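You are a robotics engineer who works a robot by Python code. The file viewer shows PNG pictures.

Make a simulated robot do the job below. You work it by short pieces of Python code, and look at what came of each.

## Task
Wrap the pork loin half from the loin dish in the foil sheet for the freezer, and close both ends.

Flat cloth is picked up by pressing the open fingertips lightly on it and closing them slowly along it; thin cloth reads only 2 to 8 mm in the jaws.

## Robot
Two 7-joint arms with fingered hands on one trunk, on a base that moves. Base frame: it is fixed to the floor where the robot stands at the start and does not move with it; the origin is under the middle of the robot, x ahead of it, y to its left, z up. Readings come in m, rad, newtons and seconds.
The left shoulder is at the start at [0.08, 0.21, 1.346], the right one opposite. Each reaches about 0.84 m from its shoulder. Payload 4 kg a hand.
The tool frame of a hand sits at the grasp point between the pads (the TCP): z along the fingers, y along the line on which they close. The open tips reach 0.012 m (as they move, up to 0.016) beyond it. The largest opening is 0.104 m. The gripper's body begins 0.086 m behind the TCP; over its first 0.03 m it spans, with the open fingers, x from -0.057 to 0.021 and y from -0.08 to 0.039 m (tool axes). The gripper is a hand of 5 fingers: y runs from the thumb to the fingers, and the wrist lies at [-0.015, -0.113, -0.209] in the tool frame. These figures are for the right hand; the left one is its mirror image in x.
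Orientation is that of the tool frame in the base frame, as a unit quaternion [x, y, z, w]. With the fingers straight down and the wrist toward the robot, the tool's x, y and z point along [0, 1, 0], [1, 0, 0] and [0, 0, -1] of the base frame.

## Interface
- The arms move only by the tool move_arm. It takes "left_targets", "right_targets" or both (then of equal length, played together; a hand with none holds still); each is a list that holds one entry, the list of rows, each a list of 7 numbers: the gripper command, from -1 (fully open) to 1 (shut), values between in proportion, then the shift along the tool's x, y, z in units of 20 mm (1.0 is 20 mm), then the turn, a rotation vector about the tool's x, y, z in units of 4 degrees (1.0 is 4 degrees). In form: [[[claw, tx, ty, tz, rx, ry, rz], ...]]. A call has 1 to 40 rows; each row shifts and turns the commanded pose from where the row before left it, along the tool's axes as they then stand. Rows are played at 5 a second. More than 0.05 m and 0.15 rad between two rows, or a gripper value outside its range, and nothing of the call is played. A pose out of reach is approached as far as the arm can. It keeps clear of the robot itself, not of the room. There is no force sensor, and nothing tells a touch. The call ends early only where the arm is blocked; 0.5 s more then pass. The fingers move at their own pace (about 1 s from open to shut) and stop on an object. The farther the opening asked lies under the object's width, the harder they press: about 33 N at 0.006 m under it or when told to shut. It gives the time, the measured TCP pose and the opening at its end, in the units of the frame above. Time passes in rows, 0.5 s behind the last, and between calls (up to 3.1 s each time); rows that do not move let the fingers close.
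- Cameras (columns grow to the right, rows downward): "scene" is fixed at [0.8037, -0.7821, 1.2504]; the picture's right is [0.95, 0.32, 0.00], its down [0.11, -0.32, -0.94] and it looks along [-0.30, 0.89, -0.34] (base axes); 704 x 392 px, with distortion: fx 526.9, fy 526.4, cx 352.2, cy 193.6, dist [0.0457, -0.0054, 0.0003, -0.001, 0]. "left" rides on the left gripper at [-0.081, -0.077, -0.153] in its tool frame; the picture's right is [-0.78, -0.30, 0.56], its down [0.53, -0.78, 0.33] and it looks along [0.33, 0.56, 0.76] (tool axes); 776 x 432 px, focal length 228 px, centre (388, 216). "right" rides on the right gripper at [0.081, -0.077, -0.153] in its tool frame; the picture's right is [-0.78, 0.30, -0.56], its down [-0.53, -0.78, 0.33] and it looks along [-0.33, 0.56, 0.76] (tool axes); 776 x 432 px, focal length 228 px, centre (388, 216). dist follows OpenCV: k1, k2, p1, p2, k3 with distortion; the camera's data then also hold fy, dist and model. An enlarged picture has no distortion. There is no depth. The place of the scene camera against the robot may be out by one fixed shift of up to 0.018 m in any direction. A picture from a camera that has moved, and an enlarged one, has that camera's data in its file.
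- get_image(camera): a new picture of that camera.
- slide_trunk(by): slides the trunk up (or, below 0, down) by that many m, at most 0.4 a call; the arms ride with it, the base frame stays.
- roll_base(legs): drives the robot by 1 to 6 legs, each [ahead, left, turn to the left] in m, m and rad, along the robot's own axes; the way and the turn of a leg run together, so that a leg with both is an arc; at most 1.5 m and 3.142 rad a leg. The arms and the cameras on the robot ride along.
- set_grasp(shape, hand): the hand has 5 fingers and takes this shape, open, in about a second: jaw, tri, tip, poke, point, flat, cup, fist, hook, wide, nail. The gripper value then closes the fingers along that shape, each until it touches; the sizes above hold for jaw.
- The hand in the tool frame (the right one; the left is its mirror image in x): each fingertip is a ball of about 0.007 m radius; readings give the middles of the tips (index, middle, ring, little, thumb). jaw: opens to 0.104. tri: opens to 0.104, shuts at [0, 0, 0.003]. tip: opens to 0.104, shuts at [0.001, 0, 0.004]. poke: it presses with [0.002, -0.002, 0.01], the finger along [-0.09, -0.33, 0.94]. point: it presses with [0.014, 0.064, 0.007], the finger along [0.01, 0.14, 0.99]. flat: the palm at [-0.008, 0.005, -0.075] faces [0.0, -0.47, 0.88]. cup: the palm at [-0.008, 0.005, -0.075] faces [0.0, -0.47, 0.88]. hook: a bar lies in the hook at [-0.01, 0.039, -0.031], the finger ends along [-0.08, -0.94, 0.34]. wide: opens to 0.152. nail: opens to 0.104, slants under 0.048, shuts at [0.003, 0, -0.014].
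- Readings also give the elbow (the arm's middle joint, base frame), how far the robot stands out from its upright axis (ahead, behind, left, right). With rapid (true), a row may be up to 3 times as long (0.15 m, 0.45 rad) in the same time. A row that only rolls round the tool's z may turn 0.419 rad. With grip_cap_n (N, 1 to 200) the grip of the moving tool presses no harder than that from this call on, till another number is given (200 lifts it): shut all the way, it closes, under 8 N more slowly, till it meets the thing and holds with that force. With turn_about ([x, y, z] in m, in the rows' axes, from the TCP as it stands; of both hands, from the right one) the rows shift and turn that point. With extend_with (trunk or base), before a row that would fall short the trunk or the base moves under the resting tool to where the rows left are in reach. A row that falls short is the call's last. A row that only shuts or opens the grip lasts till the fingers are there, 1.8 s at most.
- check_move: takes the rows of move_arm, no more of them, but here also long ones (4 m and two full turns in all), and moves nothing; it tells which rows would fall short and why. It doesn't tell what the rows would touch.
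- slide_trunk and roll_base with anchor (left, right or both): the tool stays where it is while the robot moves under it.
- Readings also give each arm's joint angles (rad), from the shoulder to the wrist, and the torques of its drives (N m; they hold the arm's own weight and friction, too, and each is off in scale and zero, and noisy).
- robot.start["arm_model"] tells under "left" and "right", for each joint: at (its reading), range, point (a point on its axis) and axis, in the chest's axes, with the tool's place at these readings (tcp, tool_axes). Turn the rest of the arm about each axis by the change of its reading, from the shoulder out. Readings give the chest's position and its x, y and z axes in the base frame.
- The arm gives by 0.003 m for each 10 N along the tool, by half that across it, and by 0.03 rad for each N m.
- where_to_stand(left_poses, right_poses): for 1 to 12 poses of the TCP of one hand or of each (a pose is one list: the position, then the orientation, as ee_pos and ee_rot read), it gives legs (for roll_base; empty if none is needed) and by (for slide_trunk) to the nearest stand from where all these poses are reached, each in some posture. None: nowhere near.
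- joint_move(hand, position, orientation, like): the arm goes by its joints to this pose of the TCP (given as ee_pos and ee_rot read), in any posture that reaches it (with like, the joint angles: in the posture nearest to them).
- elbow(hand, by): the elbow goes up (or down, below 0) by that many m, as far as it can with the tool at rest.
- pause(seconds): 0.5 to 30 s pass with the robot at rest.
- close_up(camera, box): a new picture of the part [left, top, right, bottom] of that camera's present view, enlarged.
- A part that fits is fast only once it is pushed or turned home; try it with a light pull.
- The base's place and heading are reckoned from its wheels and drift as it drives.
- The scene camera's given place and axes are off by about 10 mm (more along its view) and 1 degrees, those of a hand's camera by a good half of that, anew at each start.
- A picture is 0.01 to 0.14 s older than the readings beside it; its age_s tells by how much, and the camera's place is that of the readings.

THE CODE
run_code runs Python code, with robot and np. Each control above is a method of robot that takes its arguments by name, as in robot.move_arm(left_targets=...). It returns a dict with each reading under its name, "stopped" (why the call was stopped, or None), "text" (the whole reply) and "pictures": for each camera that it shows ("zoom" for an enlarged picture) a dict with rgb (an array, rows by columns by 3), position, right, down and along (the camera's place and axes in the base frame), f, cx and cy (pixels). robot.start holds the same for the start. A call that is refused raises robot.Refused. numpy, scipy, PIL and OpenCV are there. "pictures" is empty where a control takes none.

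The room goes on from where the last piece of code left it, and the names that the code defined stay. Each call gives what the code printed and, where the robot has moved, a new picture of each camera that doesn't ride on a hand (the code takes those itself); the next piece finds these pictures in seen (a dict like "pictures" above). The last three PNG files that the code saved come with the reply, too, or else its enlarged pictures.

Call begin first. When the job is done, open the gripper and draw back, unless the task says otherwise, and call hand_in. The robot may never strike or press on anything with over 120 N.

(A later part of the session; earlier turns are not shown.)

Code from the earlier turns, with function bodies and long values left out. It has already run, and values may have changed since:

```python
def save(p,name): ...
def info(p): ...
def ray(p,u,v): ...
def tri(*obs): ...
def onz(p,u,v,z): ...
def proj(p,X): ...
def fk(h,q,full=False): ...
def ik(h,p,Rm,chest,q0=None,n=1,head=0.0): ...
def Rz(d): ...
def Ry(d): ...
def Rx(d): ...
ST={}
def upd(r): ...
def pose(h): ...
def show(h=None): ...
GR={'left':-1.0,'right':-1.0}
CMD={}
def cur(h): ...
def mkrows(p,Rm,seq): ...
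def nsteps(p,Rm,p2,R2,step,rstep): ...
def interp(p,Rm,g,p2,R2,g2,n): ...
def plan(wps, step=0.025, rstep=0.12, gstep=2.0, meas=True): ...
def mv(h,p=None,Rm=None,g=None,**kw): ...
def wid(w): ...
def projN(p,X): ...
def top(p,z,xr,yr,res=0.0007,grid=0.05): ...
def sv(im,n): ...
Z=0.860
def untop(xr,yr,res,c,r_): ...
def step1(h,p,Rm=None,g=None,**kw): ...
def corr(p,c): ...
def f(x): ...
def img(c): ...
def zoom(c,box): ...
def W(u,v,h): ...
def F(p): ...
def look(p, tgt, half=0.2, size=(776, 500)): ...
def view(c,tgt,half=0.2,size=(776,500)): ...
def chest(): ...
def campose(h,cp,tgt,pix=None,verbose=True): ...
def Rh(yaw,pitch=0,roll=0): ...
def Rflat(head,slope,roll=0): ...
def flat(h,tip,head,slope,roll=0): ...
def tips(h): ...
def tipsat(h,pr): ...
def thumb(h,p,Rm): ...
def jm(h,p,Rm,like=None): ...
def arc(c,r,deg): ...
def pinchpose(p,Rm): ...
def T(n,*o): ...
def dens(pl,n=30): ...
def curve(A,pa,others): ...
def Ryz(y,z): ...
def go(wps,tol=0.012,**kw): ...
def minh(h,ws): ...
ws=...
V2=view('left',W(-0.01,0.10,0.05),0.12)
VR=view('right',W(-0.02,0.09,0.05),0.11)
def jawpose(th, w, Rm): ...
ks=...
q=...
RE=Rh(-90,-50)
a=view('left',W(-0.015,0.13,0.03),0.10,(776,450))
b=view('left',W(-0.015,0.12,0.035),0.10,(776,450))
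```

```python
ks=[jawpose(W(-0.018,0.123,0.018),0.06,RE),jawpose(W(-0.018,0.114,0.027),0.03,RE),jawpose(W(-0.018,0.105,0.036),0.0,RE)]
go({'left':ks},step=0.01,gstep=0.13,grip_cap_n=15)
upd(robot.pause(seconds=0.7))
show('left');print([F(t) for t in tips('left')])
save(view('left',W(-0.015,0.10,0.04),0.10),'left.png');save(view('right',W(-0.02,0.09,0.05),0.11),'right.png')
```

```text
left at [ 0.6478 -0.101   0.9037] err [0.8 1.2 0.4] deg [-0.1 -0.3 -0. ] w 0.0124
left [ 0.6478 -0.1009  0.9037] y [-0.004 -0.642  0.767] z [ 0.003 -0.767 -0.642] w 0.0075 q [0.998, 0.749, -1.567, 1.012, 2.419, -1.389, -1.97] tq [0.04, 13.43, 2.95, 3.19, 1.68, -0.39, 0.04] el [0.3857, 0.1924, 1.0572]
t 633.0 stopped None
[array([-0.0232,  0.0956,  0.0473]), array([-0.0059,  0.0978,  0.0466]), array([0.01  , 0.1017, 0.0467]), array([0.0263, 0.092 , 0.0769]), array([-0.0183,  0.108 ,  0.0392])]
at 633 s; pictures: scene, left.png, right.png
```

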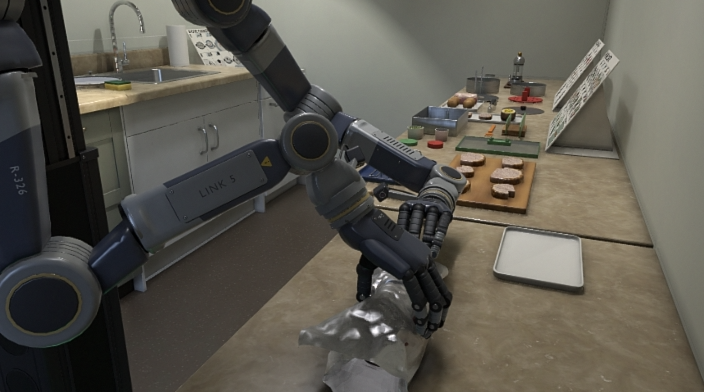

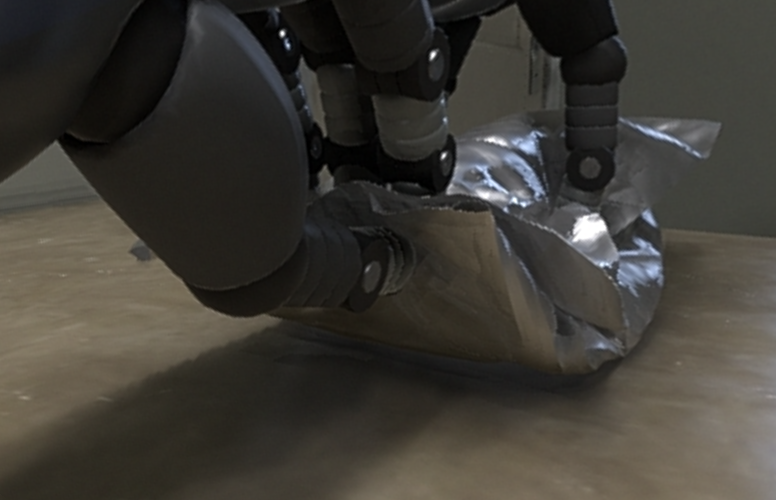

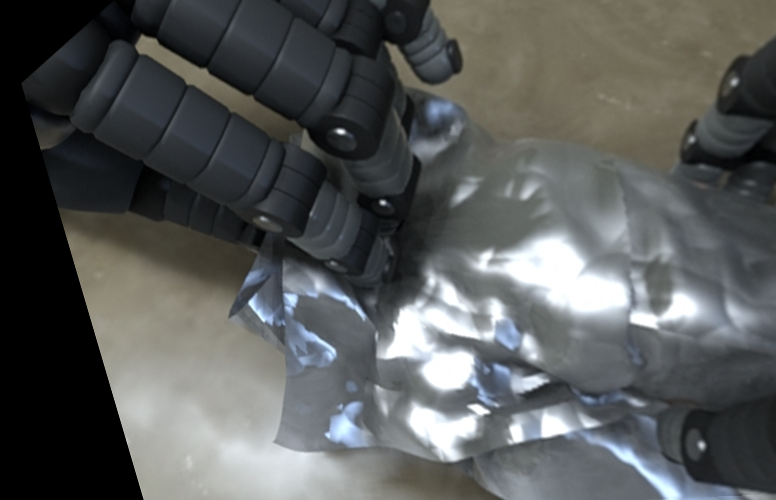

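```python
p,Rm=CMD['left']
mv('left',g=wid(0.035),gstep=0.25)
mv('left',p-Rm[:,2]*0.06+[0.015,0.01,0],step=0.012)
a=view('left',W(-0.015,0.10,0.04),0.09)
mv('left',p+[0.08,0.09,0.02],step=0.02)
b=view('left',W(-0.015,0.10,0.04),0.09)
sv(np.vstack([a['rgb'],b['rgb']]),'left.png');VR=view('right',W(-0.02,0.09,0.05),0.11);save(VR,'right.png');V2=b
```

```text
left at [ 0.6478 -0.1008  0.9036] err [0.8 1.4 0.3] deg [-0.1 -0.3 -0. ] w 0.0338
left at [ 0.6623 -0.045   0.9418] err [ 0.3  1.2 -0.1] deg [-0.1 -0.2  0.1] w 0.0337
left at [ 0.7273 -0.0135  0.9232] err [ 0.3 -1.3 -0.1] deg [-0.1 -0.3  0.1] w 0.0337
at 638 s; pictures: scene, left.png, right.png
```

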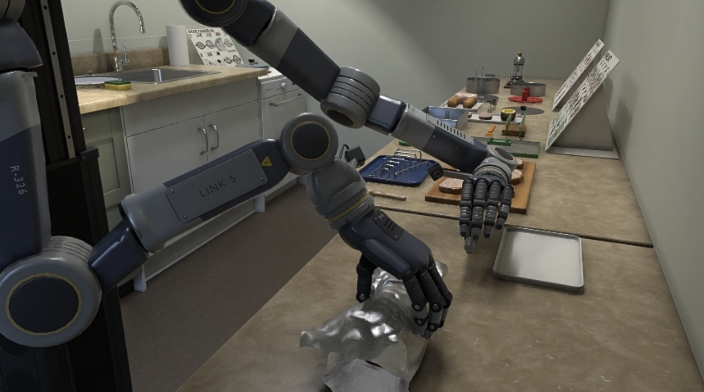

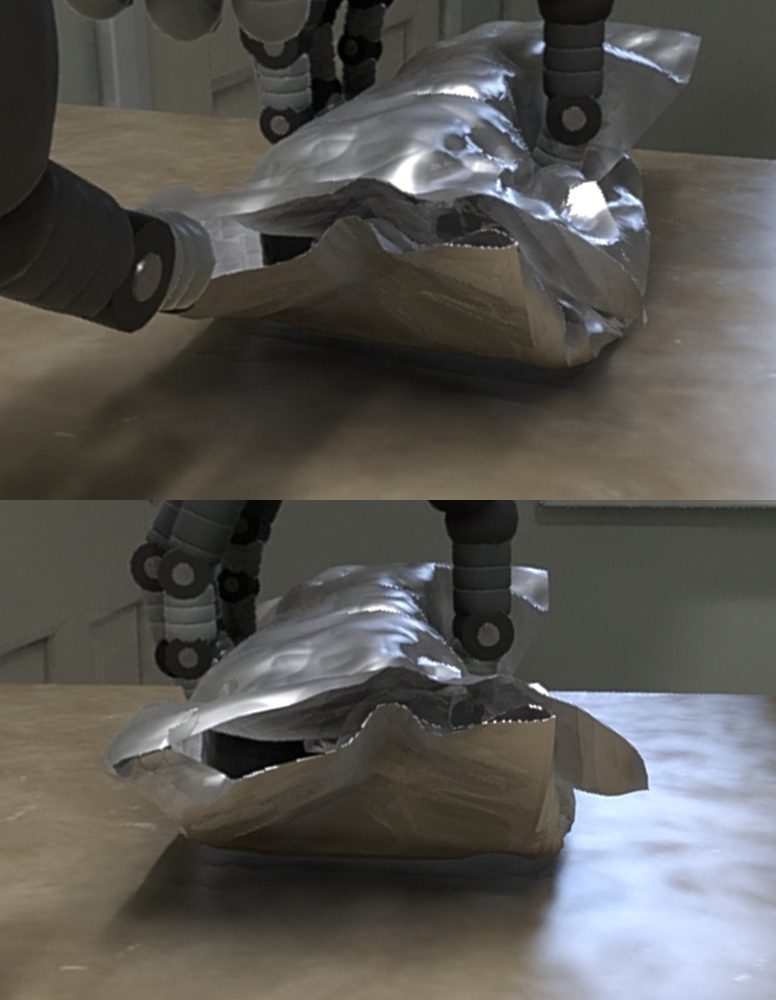

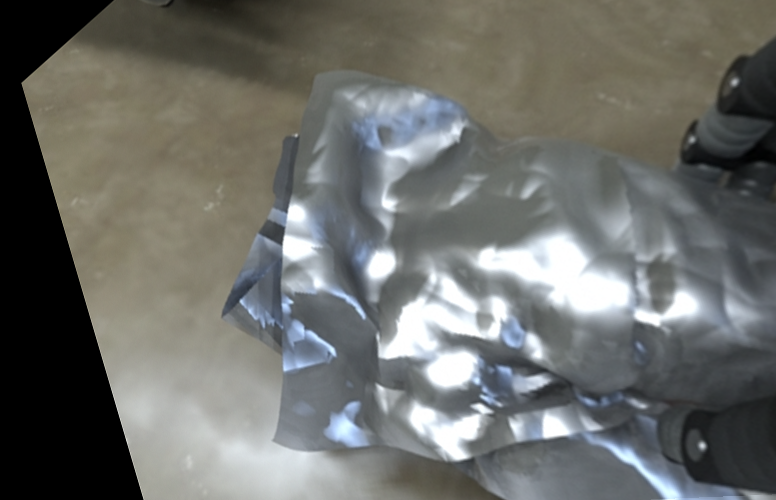

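```python
T('far ear',(V2,105,265),(VR,315,73));T('bottom rim far',(V2,230,280),(VR,287,137));T('bottom near',(V2,555,217),(VR,222,316));T('outer corner',(V2,648,290),(VR,274,440));T('top rim',(V2,400,170),(VR,284,245))
uu=0.014
go({'left':[jawpose(W(uu,0.165,0.022),0.05,RE)]},meas=True,step=0.015)
go({'left':[jawpose(W(uu,0.122,0.018),0.05,RE)]},step=0.008)
a=view('left',W(0.0,0.10,0.04),0.09)
go({'left':[jawpose(W(uu,0.115,0.024),0.028,RE),jawpose(W(uu,0.108,0.033),0.0,RE)]},step=0.01,gstep=0.13)
upd(robot.pause(seconds=0.7))
show('left');print([F(t) for t in tips('left')])
VR=view('right',W(-0.02,0.09,0.05),0.11)
p,Rm=CMD['left']
mv('left',g=wid(0.035),gstep=0.25)
mv('left',p-Rm[:,2]*0.06+[0.015,0.01,0],step=0.012)
mv('left',p+[0.055,0.09,0.03],step=0.02)
V2=view('left',W(-0.015,0.10,0.04),0.09)
sv(np.vstack([a['rgb'],V2['rgb']]),'left.png');VR2=view('right',W(-0.02,0.09,0.05),0.11);sv(np.vstack([VR['rgb'],VR2['rgb']]),'right.png')
```

```text
far ear [0.0403 0.1347 0.0438] [0.0015, 0.0015]
bottom rim far [0.0147 0.1354 0.041 ] [0.0017, 0.0017]
bottom near [-0.051   0.1258  0.053 ] [0.001, 0.001]
outer corner [-0.0757  0.1055  0.0322] [0.0013, 0.0013]
top rim [-0.0238  0.1161  0.0593] [0.0062, 0.0062]
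left at [ 0.678  -0.0567  0.9089] err [-1.   1.6  0.5] deg [-0.1  0.2  0.2] w 0.0485
left at [ 0.6785 -0.0998  0.9043] err [-0.5  1.5 -0.1] deg [-0.2  0.2  0.1] w 0.0485
left at [ 0.6784 -0.0977  0.9022] err [-0.6  1.5  1.9] deg [-0.2  0.2  0.1] w 0.0104
left [ 0.6783 -0.0977  0.9022] y [ 0.003 -0.641  0.768] z [-0.001 -0.768 -0.641] w 0.0072 q [0.831, 0.733, -1.337, 0.843, 2.332, -1.48, -1.955] tq [0.15, 14.69, 2.65, 3.41, 1.79, -0.37, 0.03] el [0.4104, 0.1689, 1.05]
t 645.3 stopped None
[array([0.0063, 0.0979, 0.048 ]), array([0.0241, 0.1001, 0.0476]), array([0.0417, 0.103 , 0.0474]), array([0.0566, 0.1107, 0.0561]), array([0.0123, 0.1094, 0.0424])]
left at [ 0.6783 -0.0973  0.9017] err [-0.7  1.9  1.4] deg [-0.2  0.2  0.1] w 0.0353
left at [ 0.6939 -0.0419  0.9393] err [-0.1  1.3  0.4] deg [-0.2  0.2  0.1] w 0.0355
left at [ 0.7346 -0.0082  0.9305] err [0.6 1.  0.2] deg [-0.2  0.2  0.1] w 0.0355
at 650 s; pictures: scene, left.png, right.png
```

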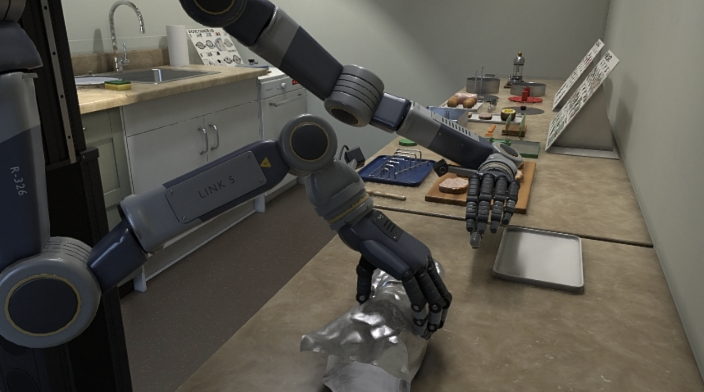

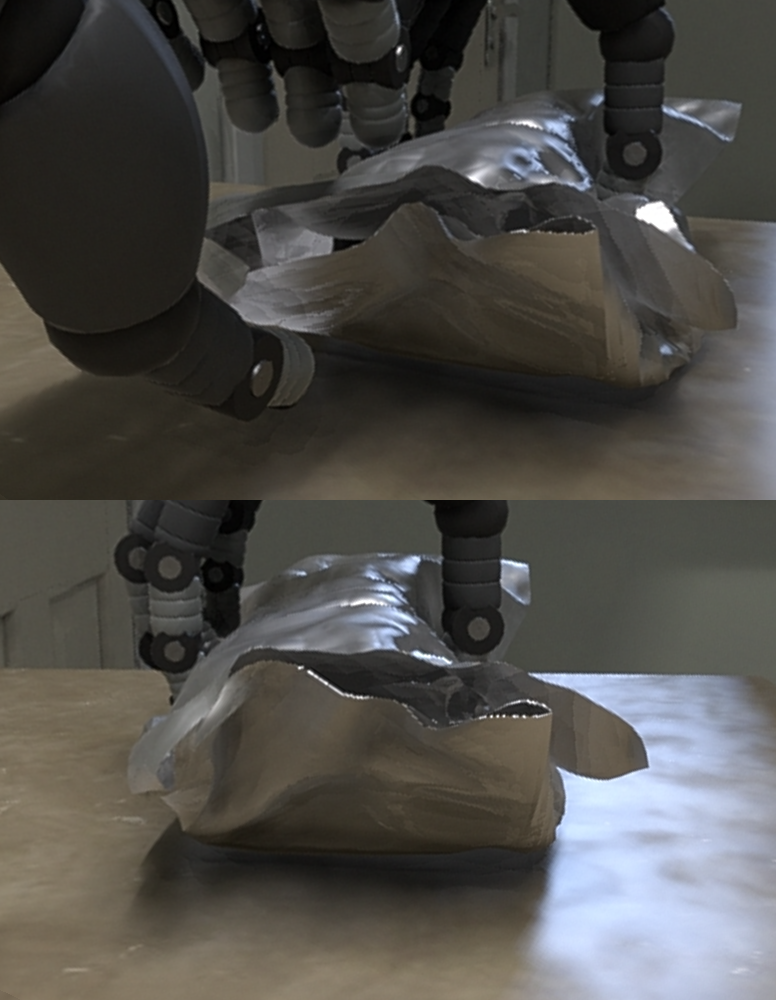

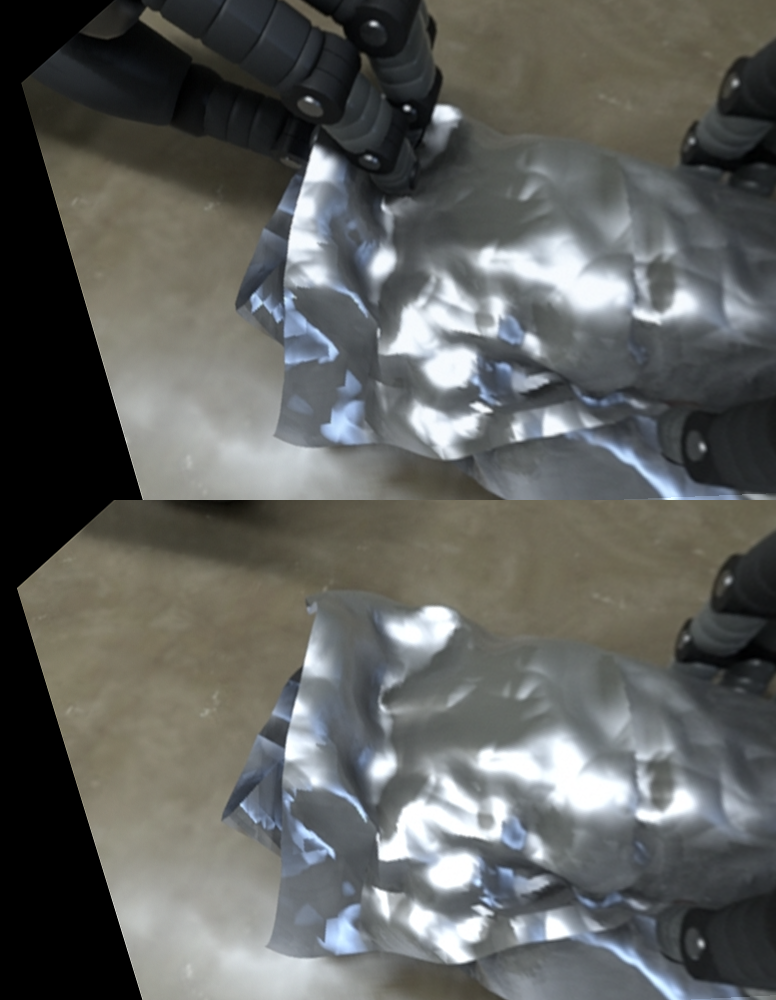

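```python
RS=Rh(0,0,-45)
q=ST['left_joint angles']
for p in [W(-0.015,0.19,0.11),W(-0.015,0.105,0.038)]:
    e,q=ik('left',p,RS,chest(),[0.3,0.3,0.3,1.5,0.9,-1.6,-0.3]);print(round(e,4),q.round(2))
mv('left',W(0.02,0.22,0.12),Rh(-70,-30),meas=True)
jm('left',W(-0.015,0.20,0.12),RS,like=[0.3,0.3,0.3,1.5,0.9,-1.6,-0.3])
r=upd(robot.set_grasp(shape='wide',hand='left'));GR['left']=-1;print(ST['left_fingertips'],ST['left_gripper_width'])
mv('left',W(-0.016,0.14,0.075),RS,meas=True,step=0.012)
mv('left',W(-0.016,0.098,0.034),RS,step=0.008)
print([F(t) for t in tips('left')])
save(view('left',W(-0.015,0.10,0.04),0.11),'left.png');save(view('right',W(-0.02,0.09,0.05),0.12),'right.png')
```

```text
0.0 [ 0.24  0.1   0.26  1.86  0.88 -1.56 -0.05]
0.0 [ 0.12 -0.08  0.06  1.78  0.82 -1.14 -0.04]
left at [0.6849 0.0166 0.9805] err [-0.1  1.6  0.5] deg [0.2 0.2 0.1] w 0.0355
ik 0.0 [ 0.26  0.13  0.29  1.86  0.88 -1.6  -0.05]
left [ 0.6488 -0.0051  0.9793] y [ 1.     0.004 -0.   ] z [ 0.003 -0.711 -0.703] w 0.0355 q [0.307, 0.127, 0.243, 1.876, 0.892, -1.609, -0.04] tq [-0.48, 8.44, -0.48, 4.54, 1.38, 0.53, 0.03] el [0.309, 0.0099, 0.9752]
t 654.7 stopped None
[[-0.0064, 0.082, -0.0138], [0.0105, 0.0802, -0.011], [0.0266, 0.0782, -0.0131], [0.0456, 0.072, -0.0315], [0.002, -0.0813, -0.013]] 0.1484
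left at [ 0.6499 -0.0651  0.9361] err [ 0.9 -0.1  1.1] deg [0.3 0.  0. ] w 0.1519
left at [ 0.649  -0.1079  0.8943] err [ 0.  -0.9  0.3] deg [ 0.4 -0.1  0. ] w 0.1519
[array([0.066 , 0.1027, 0.0492]), array([0.0675, 0.114 , 0.036 ]), array([0.0676, 0.1284, 0.0278]), array([0.0605, 0.1544, 0.0285]), array([-0.0995,  0.1072,  0.0451])]
at 660 s; pictures: scene, left.png, right.png
```

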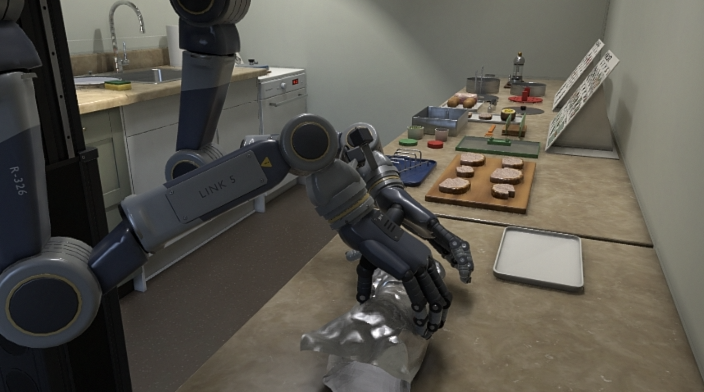

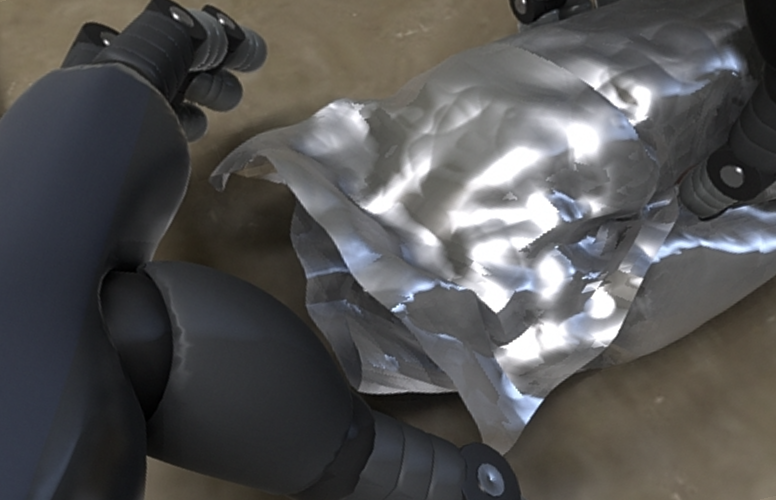

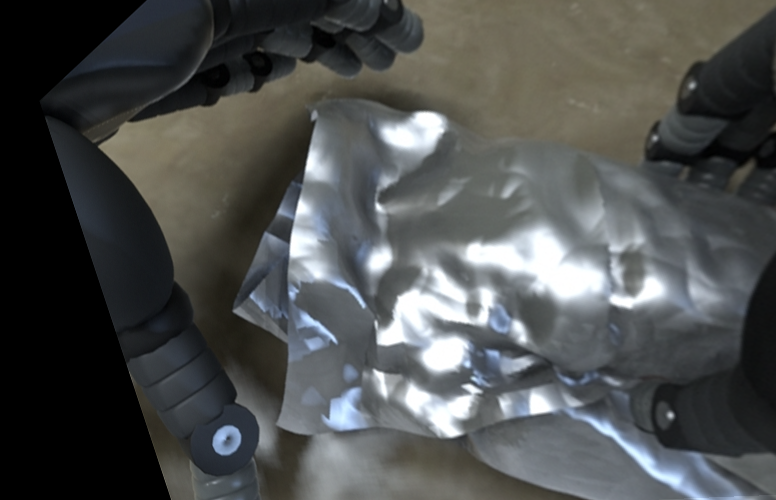

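```python
def widw(w): return 1-2*w/0.152
mv('left',W(-0.012,0.100,0.033),RS,g=widw(0.06),gstep=0.13,step=0.005)
print([F(t) for t in tips('left')],ST['left_gripper_width'])
a=view('left',W(-0.01,0.10,0.04),0.10);ar=view('right',W(-0.02,0.09,0.05),0.11)
mv('left',W(-0.008,0.102,0.034),RS,g=1,gstep=0.1,step=0.005,grip_cap_n=15)
upd(robot.pause(seconds=0.7))
show('left');print([F(t) for t in tips('left')])
sv(np.vstack([a['rgb'],view('left',W(-0.01,0.10,0.04),0.10)['rgb']]),'left.png');sv(np.vstack([ar['rgb'],view('right',W(-0.02,0.09,0.05),0.11)['rgb']]),'right.png')
```

```text
left at [ 0.6549 -0.1049  0.8941] err [1.9 0.1 1.1] deg [ 0.3 -0.1  0.1] w 0.0588
[array([0.0266, 0.0934, 0.0357]), array([0.0268, 0.1058, 0.024 ]), array([0.0282, 0.1197, 0.014 ]), array([0.0292, 0.1396, 0.0123]), array([-0.048 ,  0.0977,  0.0329])] 0.0588
left at [ 0.6571 -0.1012  0.8945] err [0.1 1.8 0.5] deg [ 0.3 -0.1  0.1] w 0.0003
left [ 0.6572 -0.1011  0.8948] y [1.    0.002 0.002] z [ 0.003 -0.703 -0.711] w 0.0003 q [0.117, -0.068, 0.056, 1.763, 0.812, -1.127, -0.037] tq [0.17, 6.61, 0.01, 5.2, 1.15, 0.39, -0.04] el [0.2512, 0.0051, 0.9757]
t 670.2 stopped None
[array([-0.0049,  0.0936,  0.0382]), array([-0.0056,  0.1085,  0.0252]), array([-0.008 ,  0.1242,  0.0153]), array([-0.0052,  0.1435,  0.0128]), array([-0.0158,  0.1004,  0.0326])]
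at 673 s; pictures: scene, left.png, right.png
```

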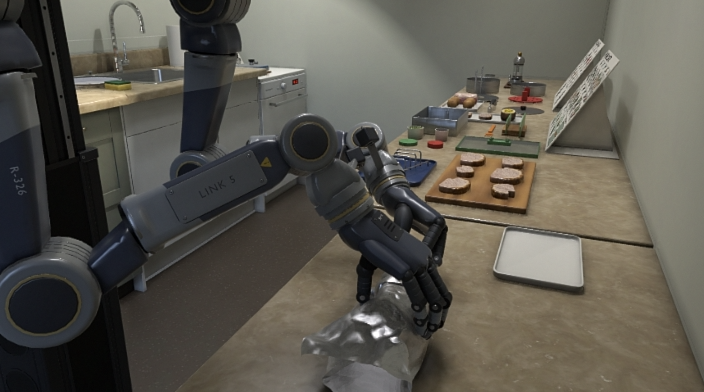

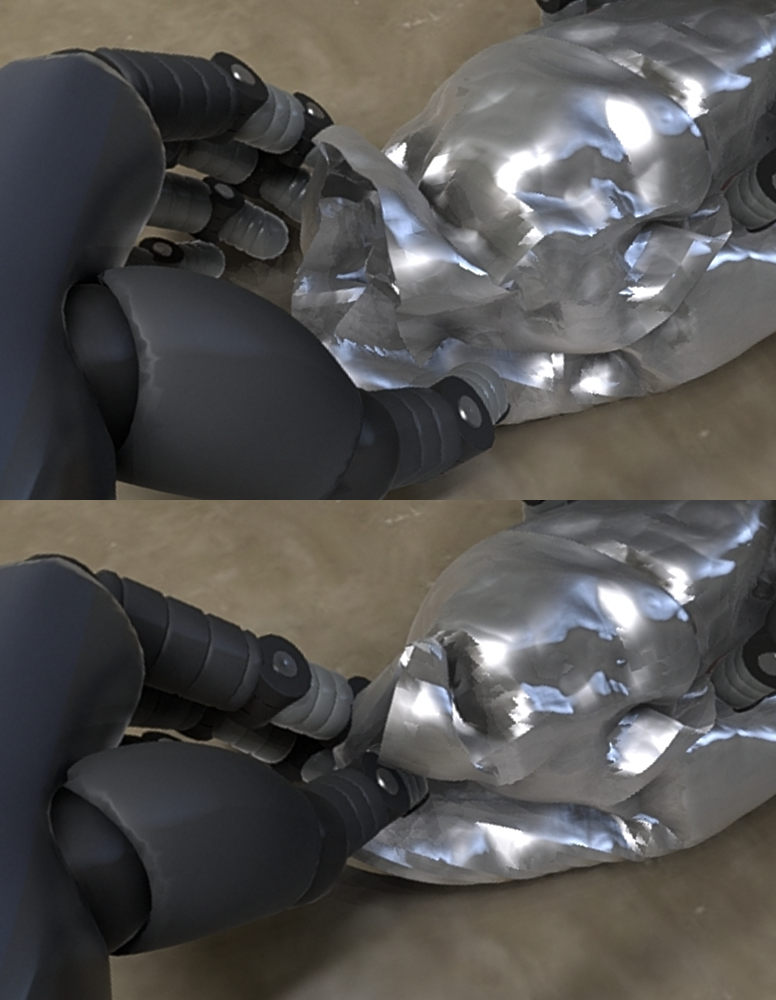

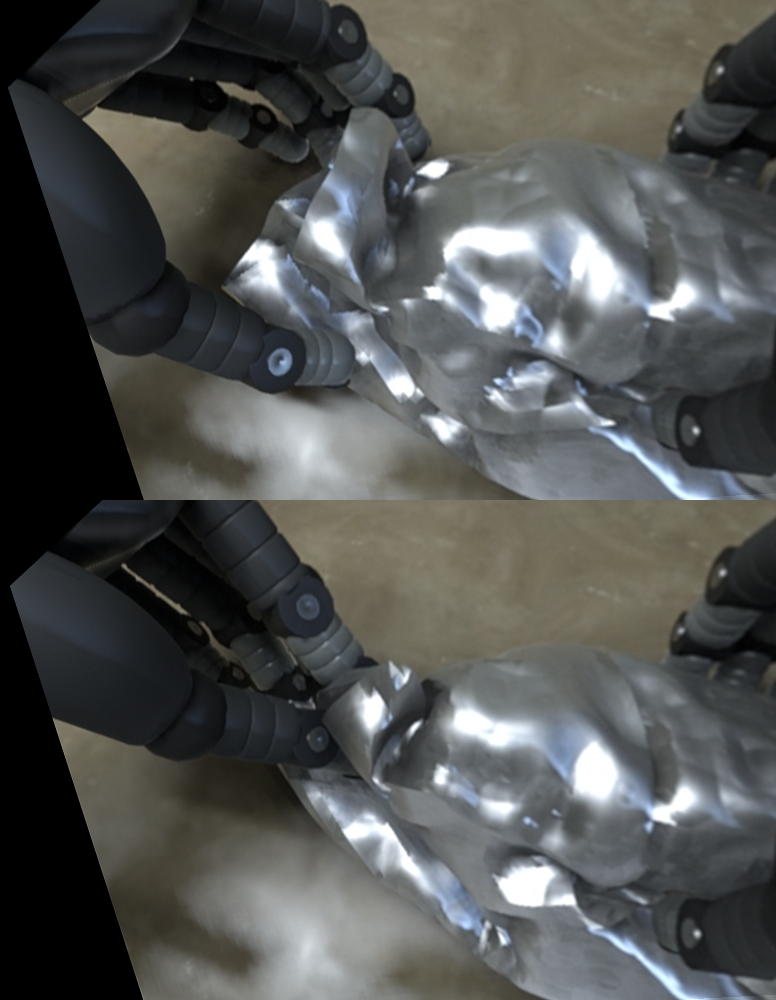

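```python
p,Rm=CMD['left']
mv('left',g=widw(0.05),gstep=0.17)
mv('left',p-Rm[:,2]*0.07,step=0.012)
a=view('left',W(-0.01,0.10,0.04),0.09)
o=campose('left',W(0.0,0.36,0.10),W(-0.01,0.1,0.035),pix=(540,200),verbose=False)
for t in o[:6]: print(round(t[0],2),t[1],t[2],t[4].round(2))
save(a,'left.png');save(view('right',W(-0.02,0.09,0.05),0.11),'right.png')
```

```text
left at [ 0.657  -0.101   0.8949] err [0.  2.  0.9] deg [ 0.3 -0.1  0.1] w 0.0482
left at [ 0.6571 -0.0521  0.9464] err [0.1 1.4 2.9] deg [ 0.4 -0.2  0.1] w 0.0481
1.37 225 [0.6368 0.0347 0.8163] [ 0.54  0.51  0.17  0.69  0.82 -1.76 -0.3 ]
1.61 240 [0.6661 0.0341 0.8141] [ 0.54  0.6   0.18  0.52  0.89 -1.68 -0.58]
1.63 210 [0.6091 0.0334 0.8259] [ 0.54  0.43  0.19  0.85  0.75 -1.86 -0.03]
1.92 255 [0.6949 0.0318 0.8192] [ 0.53  0.71  0.2   0.32  0.95 -1.63 -0.88]
2.08 195 [0.5848 0.0303 0.842 ] [ 0.52  0.37  0.22  0.98  0.69 -1.98  0.24]
2.53 180 [0.5656 0.0256 0.8637] [ 1.    0.35 -0.52  1.1   1.   -1.99  0.65]
at 680 s; pictures: scene, left.png, right.png
```

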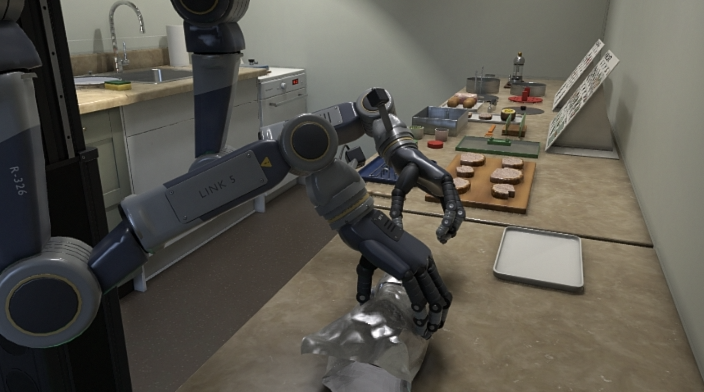

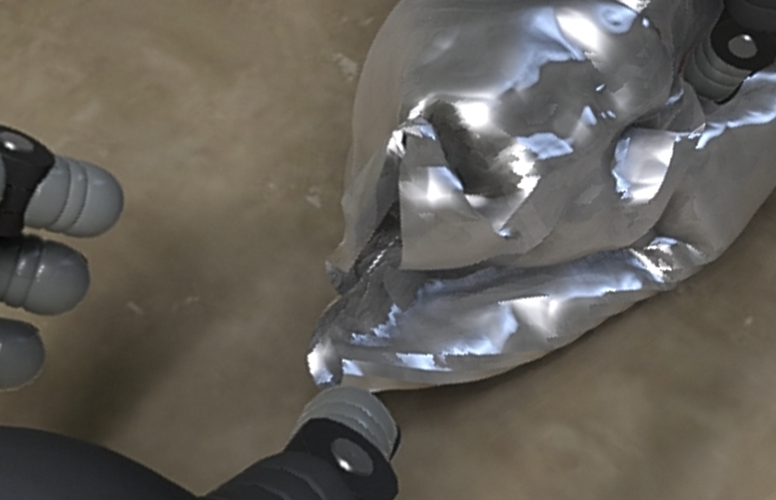

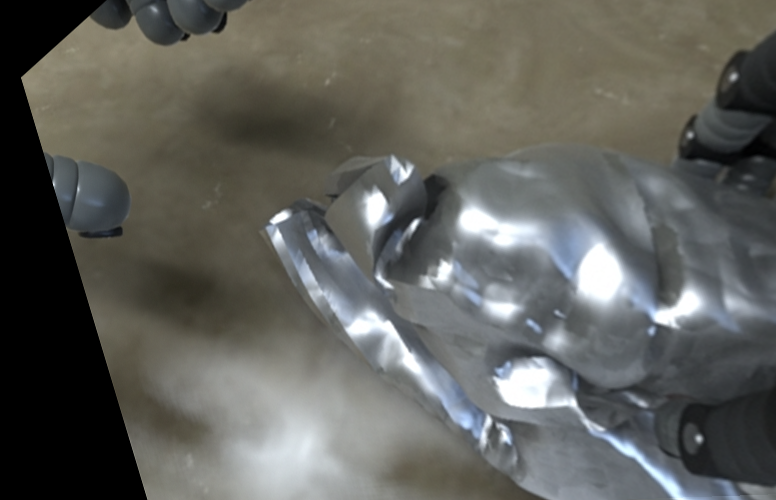

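```python
mv('left',W(0.0,0.24,0.14),RS,meas=True)
r=upd(robot.set_grasp(shape='jaw',hand='left'));GR['left']=-1
p,Rm=CMD['right']
mv('right',g=wid(0.10),gstep=0.2)
mv('right',p+[0,0,0.03],step=0.006)
mv('right',p+[0,0,0.11],step=0.015)
r=upd(robot.set_grasp(shape='flat',hand='right'));GR['right']=-1
go({'right':[flat('right',W(0.06,-0.15,0.16),50,35),flat('right',W(0.055,-0.21,0.11),85,28)]},meas=True)
show('right')
VR=view('right',W(-0.02,-0.10,0.04),0.13);save(VR,'right.png');zs=zoom('scene',[280,240,480,392]);save(zs,'zs.png')
VL=view('left',W(-0.02,-0.02,0.04),0.17);save(VL,'left.png')
```

```text
left at [0.6669 0.0356 0.998 ] err [ 1.9  0.6 -2. ] deg [ 0.1  0.2 -0.3] w 0.0481
right at [ 0.6648 -0.209   0.8937] err [-0.2 -1.  -0.3] deg [ 0.  -0.2 -0. ] w 0.0967
right at [ 0.6653 -0.2073  0.9228] err [ 0.3  0.7 -1.2] deg [ 0.  -0.2 -0. ] w 0.0967
right at [ 0.665  -0.2081  1.0039] err [ 0.  -0.1 -0.1] deg [ 0.  -0.2 -0. ] w 0.0967
right at [ 0.701  -0.5216  0.9501] err [ 0.6 -1.4 -0.1] deg [ 0.2 -0.   0.2] w 0.0
right [ 0.701  -0.5216  0.9501] y [0.084 0.996 0.004] z [ 0.     0.004 -1.   ] w 0.0 q [0.798, 0.838, -0.571, 1.121, 1.11, -1.901, -1.55] tq [0.34, 17.36, 1.56, 4.5, 0.56, 0.19, 0.0] el [0.4266, -0.5668, 1.0578]
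t 693.7 stopped None
at 694 s; pictures: scene, right.png, zs.png, left.png
```

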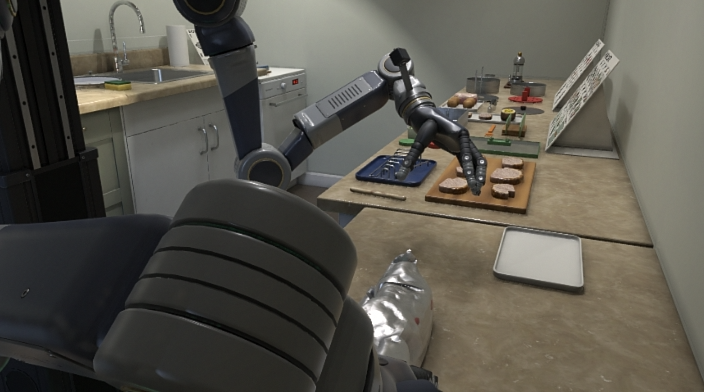

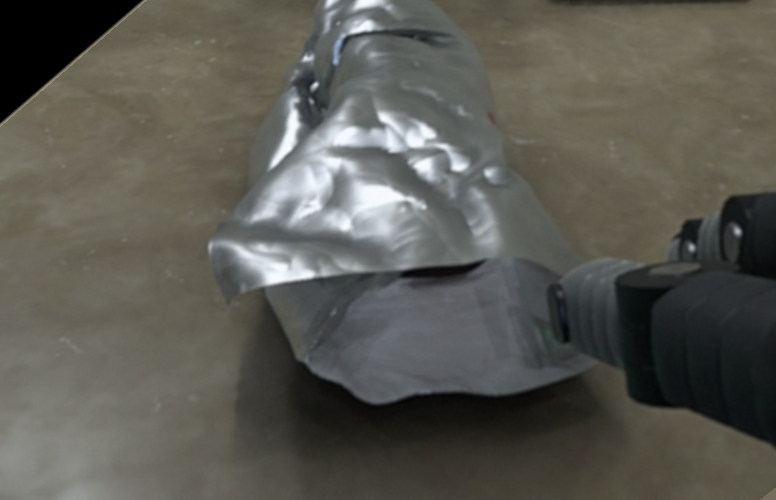

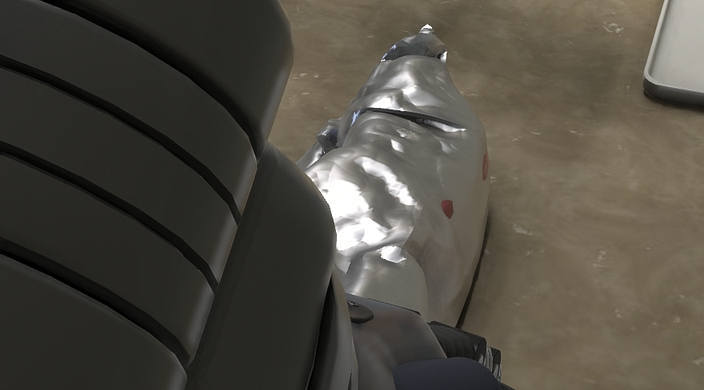

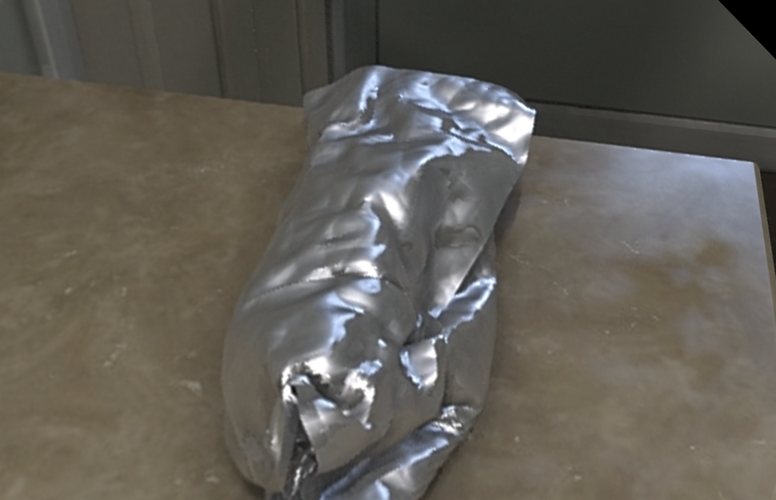

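```python
mv('left',W(-0.006,0.0,0.15),Rh(0),meas=True)
mv('left',W(-0.006,0.0,0.075),Rh(0),meas=True,step=0.015)
mv('left',W(-0.006,0.0,0.036),Rh(0),step=0.007)
mv('left',W(-0.001,0.0,0.034),Rh(0),g=wid(0.045),gstep=0.2,grip_cap_n=8)
upd(robot.pause(seconds=0.5))
show('left');print([F(t) for t in tips('left')])
VL=view('left',W(-0.02,-0.10,0.04),0.11);save(VL,'left.png')
VR=view('right',W(-0.02,-0.10,0.04),0.11);save(VR,'right.png')
```

```text
left at [ 0.6604 -0.2032  1.0106] err [1.4 1.8 0.6] deg [-0.5 -0.   0.2] w 0.1033
left at [ 0.6577 -0.2051  0.9366] err [-1.3 -0.1  1.6] deg [ 0.1 -0.1 -0.2] w 0.1033
left at [ 0.6572 -0.2051  0.8976] err [-1.8 -0.1  1.6] deg [-0.  -0.  -0.2] w 0.1033
left at [ 0.6624 -0.2051  0.8961] err [-1.6 -0.1  2.1] deg [-0.  -0.  -0.2] w 0.065
left [ 0.6623 -0.2051  0.8964] y [ 1.    -0.003  0.   ] z [ 0.  0. -1.] w 0.065 q [-0.361, 0.255, -0.353, 1.698, -0.332, -1.438, 0.688] tq [0.05, 10.36, 0.08, 4.59, -0.85, 0.62, 0.05] el [0.345, -0.0041, 0.9788]
t 704.0 stopped None
[array([ 0.0378, -0.0054,  0.0328]), array([0.0366, 0.0116, 0.0331]), array([0.0342, 0.0281, 0.0362]), array([0.0326, 0.042 , 0.0488]), array([-0.0435,  0.0009,  0.0335])]
at 704 s; pictures: scene, left.png, right.png
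```

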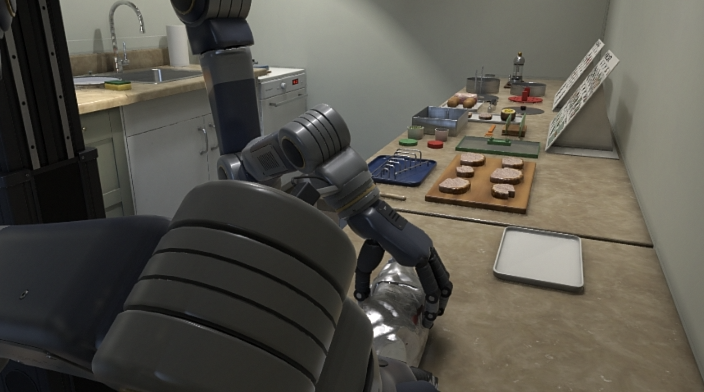

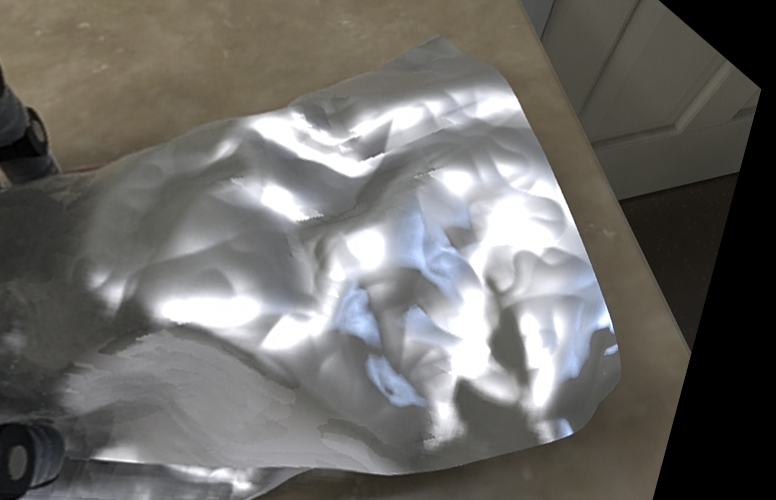

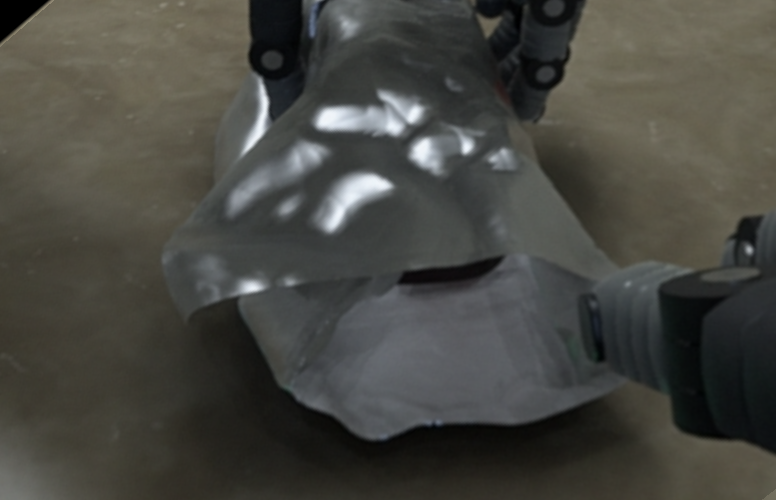

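```python
VR1=VR
mv('right',*flat('right',W(0.085,-0.23,0.045),88,16),meas=True,step=0.015)
VR2=view('right',W(-0.015,-0.11,0.04),0.11);save(VR2,'right.png');print(F(VR2['position']));show('right')
```

```text
right at [ 0.7362 -0.5336  0.8641] err [0.1 1.  0.6] deg [0.1 0.2 0.2] w 0.0
[-0.0103 -0.4299  0.137 ]
right [ 0.7362 -0.5336  0.8641] y [0.032 0.977 0.209] z [ 0.003  0.209 -0.978] w 0.0 q [0.648, 0.995, -0.508, 0.391, 1.199, -1.73, -2.028] tq [0.7, 20.42, 0.52, 4.68, 0.62, -0.49, -0.02] el [0.4743, -0.5607, 1.096]
t 705.9 stopped None
at 706 s; pictures: scene, right.png
```

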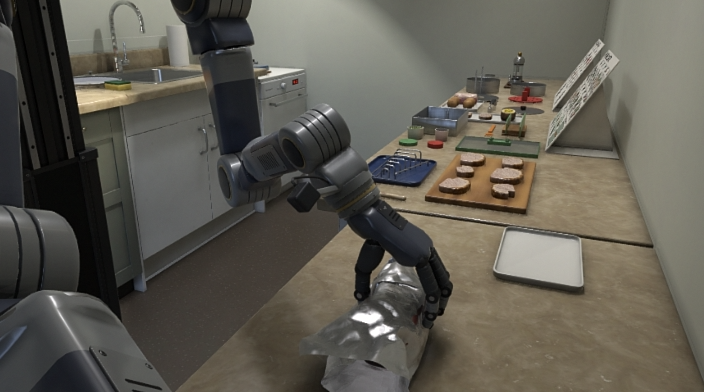

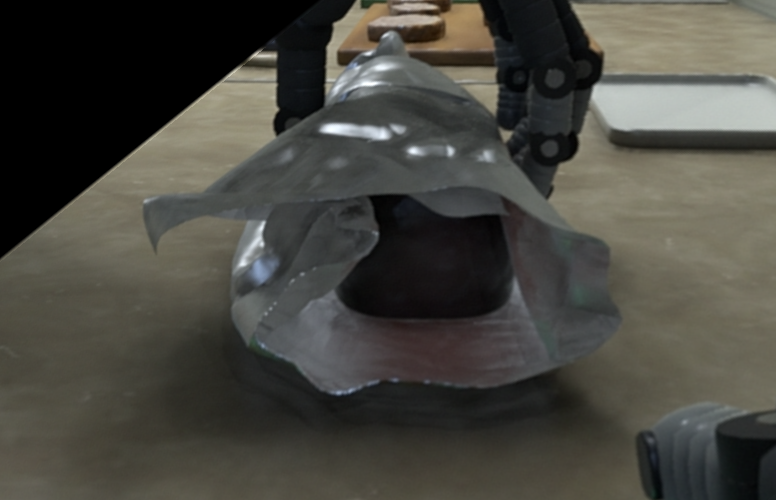

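```python
T('corner',(VR1,187,323),(VR2,156,254),(VL,571,433))
T('corner kink',(VR1,162,258),(VR2,143,201))
T('bottom low',(VR1,372,441),(VR2,330,394))
T('bottom mid',(VR1,435,424),(VR2,410,381))
T('near bottom',(VR1,280,384),(VR2,249,346))
T('far top',(VR2,606,243),(VL,440,36))
T('top rim',(VR1,505,256),(VR2,470,187),(VL,507,80))
print('loin end',F(onz(VR2,425,319,Z+.004)),F(onz(VR1,450,282,Z+.004)))
```

```text
corner [-0.0778 -0.1281  0.0424] [0.0029, 0.0018, 0.0029]
corner kink [-0.0807 -0.1225  0.0574] [0.0002, 0.0002]
bottom low [-0.0292 -0.148   0.0125] [0.0003, 0.0003]
bottom mid [-0.0102 -0.1441  0.014 ] [0.0016, 0.0016]
near bottom [-0.0526 -0.1297  0.0184] [0.0001, 0.0001]
far top [ 0.0418 -0.1365  0.0501] [0.0001, 0.0001]
top rim [ 0.0058 -0.1416  0.0663] [0.0011, 0.0003, 0.001]
loin end [-0.0035 -0.0686  0.004 ] [ 0.0031 -0.069   0.004 ]
at 706 s; pictures: none, as the robot has not moved
```

```python
ws=[flat('right',W(0.04,-0.20,0.10),88,16),flat('right',W(-0.03,-0.12,0.10),88,13,-5),flat('right',W(-0.04,-0.052,0.092),88,11,-10),flat('right',W(-0.062,-0.052,0.062),88,11,-30),flat('right',W(-0.060,-0.052,0.042),88,13,-42),flat('right',W(-0.052,-0.052,0.036),88,13,-47)]
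minh('right',ws)
go({'right':ws},meas=True,step=0.02,check=True)
go({'right':ws[:3]},meas=True,step=0.018)
go({'right':ws[3:]},step=0.006,rstep=0.06)
show('right');print([F(t) for t in tips('right')])
a=view('left',W(-0.02,-0.09,0.04),0.11)
ws=[flat('right',W(-0.085,-0.06,0.06),88,13,-35),flat('right',W(-0.085,-0.13,0.10),88,16,-15),flat('right',W(0.0,-0.22,0.09),88,18),flat('right',W(0.075,-0.23,0.05),88,18)]
go({'right':ws},step=0.015)
VL=view('left',W(-0.02,-0.09,0.04),0.11);VR=view('right',W(-0.015,-0.11,0.04),0.11)
sv(np.vstack([a['rgb'],VL['rgb']]),'left.png');save(VR,'right.png')
```

```text
min tip h [0.0998, 0.0998, 0.0911, 0.0487, 0.0222, 0.0131]
every row is in reach
right fingertips at the last pose, as now bent (base frame): [[0.597, -0.271, 0.88], [0.613, -0.257, 0.894], [0.628, -0.262, 0.912], [0.643, -0.285, 0.931], [0.575, -0.32, 0.871]]
right at [ 0.6226 -0.3544  0.8998] err [-0.5 -1.2 -1.4] deg [-0.2 -0.  -0. ] w 0.0
right at [ 0.6504 -0.3532  0.8599] err [-1.5 -0.2 -2.9] deg [-0.   0.1  0. ] w 0.0
right [ 0.6504 -0.3532  0.8599] y [-0.311  0.944  0.113] z [ 0.656  0.299 -0.693] w 0.0 q [0.911, 0.049, -0.548, 1.566, 1.089, -1.564, -2.48] tq [0.12, 5.62, -0.55, 5.28, 0.81, 0.12, 0.12] el [0.2765, -0.4156, 0.9759]
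t 712.5 stopped None
[array([-0.0694, -0.0665,  0.0205]), array([-0.0528, -0.0527,  0.0334]), array([-0.0385, -0.0588,  0.0503]), array([-0.0227, -0.0806,  0.0699]), array([-0.0915, -0.1152,  0.0102])]
right at [ 0.7258 -0.5376  0.8707] err [-0.3 -1.6 -1.3] deg [-0.1  0.2 -0.2] w 0.0
at 719 s; pictures: scene, left.png, right.png
```

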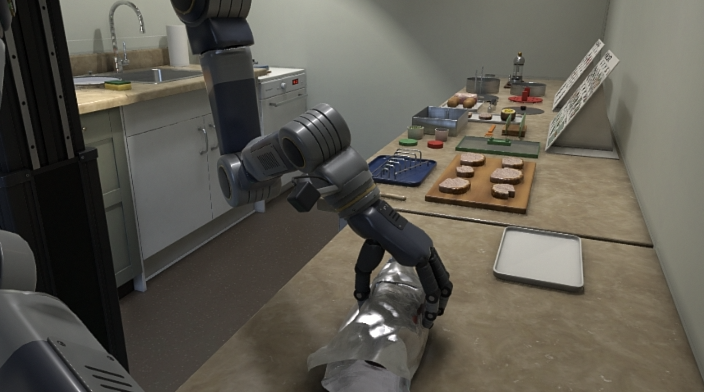

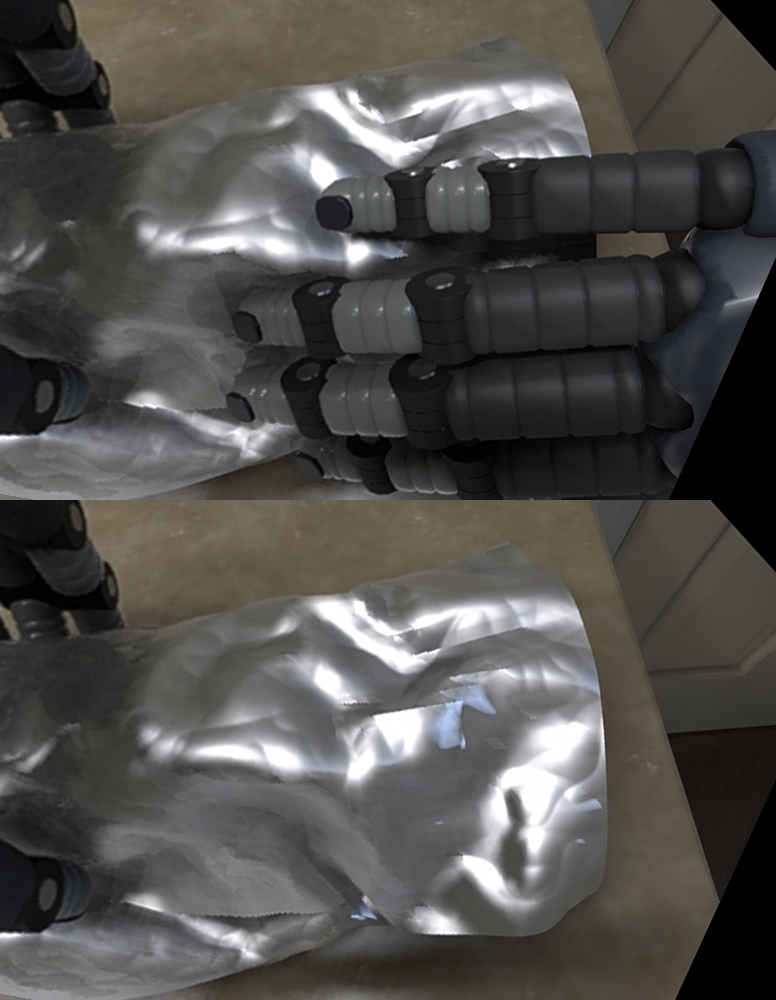

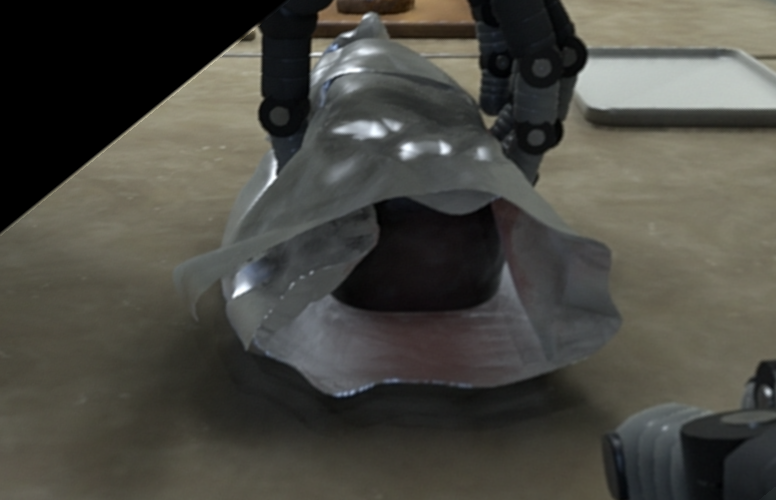

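```python
mv('right',*flat('right',W(0.02,-0.23,0.09),88,25),meas=True)
r=upd(robot.set_grasp(shape='jaw',hand='right'));GR['right']=-1
RE2=Rh(90,-50)
ks=[jawpose(W(-0.012,-0.21,0.06),0.092,RE2),jawpose(W(-0.012,-0.172,0.011),0.092,RE2),jawpose(W(-0.012,-0.125,0.011),0.092,RE2)]
q=ST['right_joint angles']
for k in ks:
    e,q=ik('right',k[0],k[1],chest(),q);print(round(e,4),q.round(2),(fk('right',q,True)[2][[3,5,6]]+chest()).round(3).tolist())
go({'right':ks[:1]},meas=True,step=0.02)
go({'right':ks[1:2]},meas=True,step=0.01)
show('right');print([F(t) for t in tips('right')])
save(view('right',W(-0.012,-0.14,0.025),0.08),'right.png')
```

```text
right at [ 0.6701 -0.5395  0.9238] err [-0.8  0.4 -0.9] deg [ 0.1 -0.4  0.3] w 0.0
0.0 [ 0.83  0.57 -0.61  1.    1.8  -1.89 -1.67] [[0.381, -0.527, 1.015], [0.668, -0.616, 1.01], [0.668, -0.547, 1.006]]
0.0 [ 0.75  0.52 -0.64  0.91  1.77 -1.8  -1.81] [[0.379, -0.51, 1.007], [0.668, -0.578, 0.961], [0.668, -0.509, 0.957]]
0.0 [ 0.69  0.46 -0.66  1.    1.77 -1.7  -1.77] [[0.372, -0.494, 1.0], [0.668, -0.531, 0.961], [0.668, -0.462, 0.957]]
right at [ 0.6549 -0.3823  0.962 ] err [ 1.9  0.9 -0.5] deg [-0.2 -0.1 -0.3] w 0.0929
right at [ 0.651  -0.345   0.9148] err [-2.   0.2  1.3] deg [0.2 0.2 0.2] w 0.0951
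right [ 0.651  -0.345   0.9148] y [-0.     0.641  0.768] z [-0.004  0.768 -0.641] w 0.0951 q [0.744, 0.504, -0.604, 0.932, 1.751, -1.82, -1.794] tq [0.87, 12.88, 0.84, 5.14, 0.85, -0.27, -0.02] el [0.3764, -0.5065, 1.0069]
t 725.0 stopped None
[array([-0.0193, -0.1042,  0.0887]), array([-0.0026, -0.1029,  0.0929]), array([ 0.0135, -0.1053,  0.0963]), array([ 0.029 , -0.12  ,  0.1067]), array([-0.0139, -0.173 ,  0.0111])]
at 725 s; pictures: scene, right.png
```

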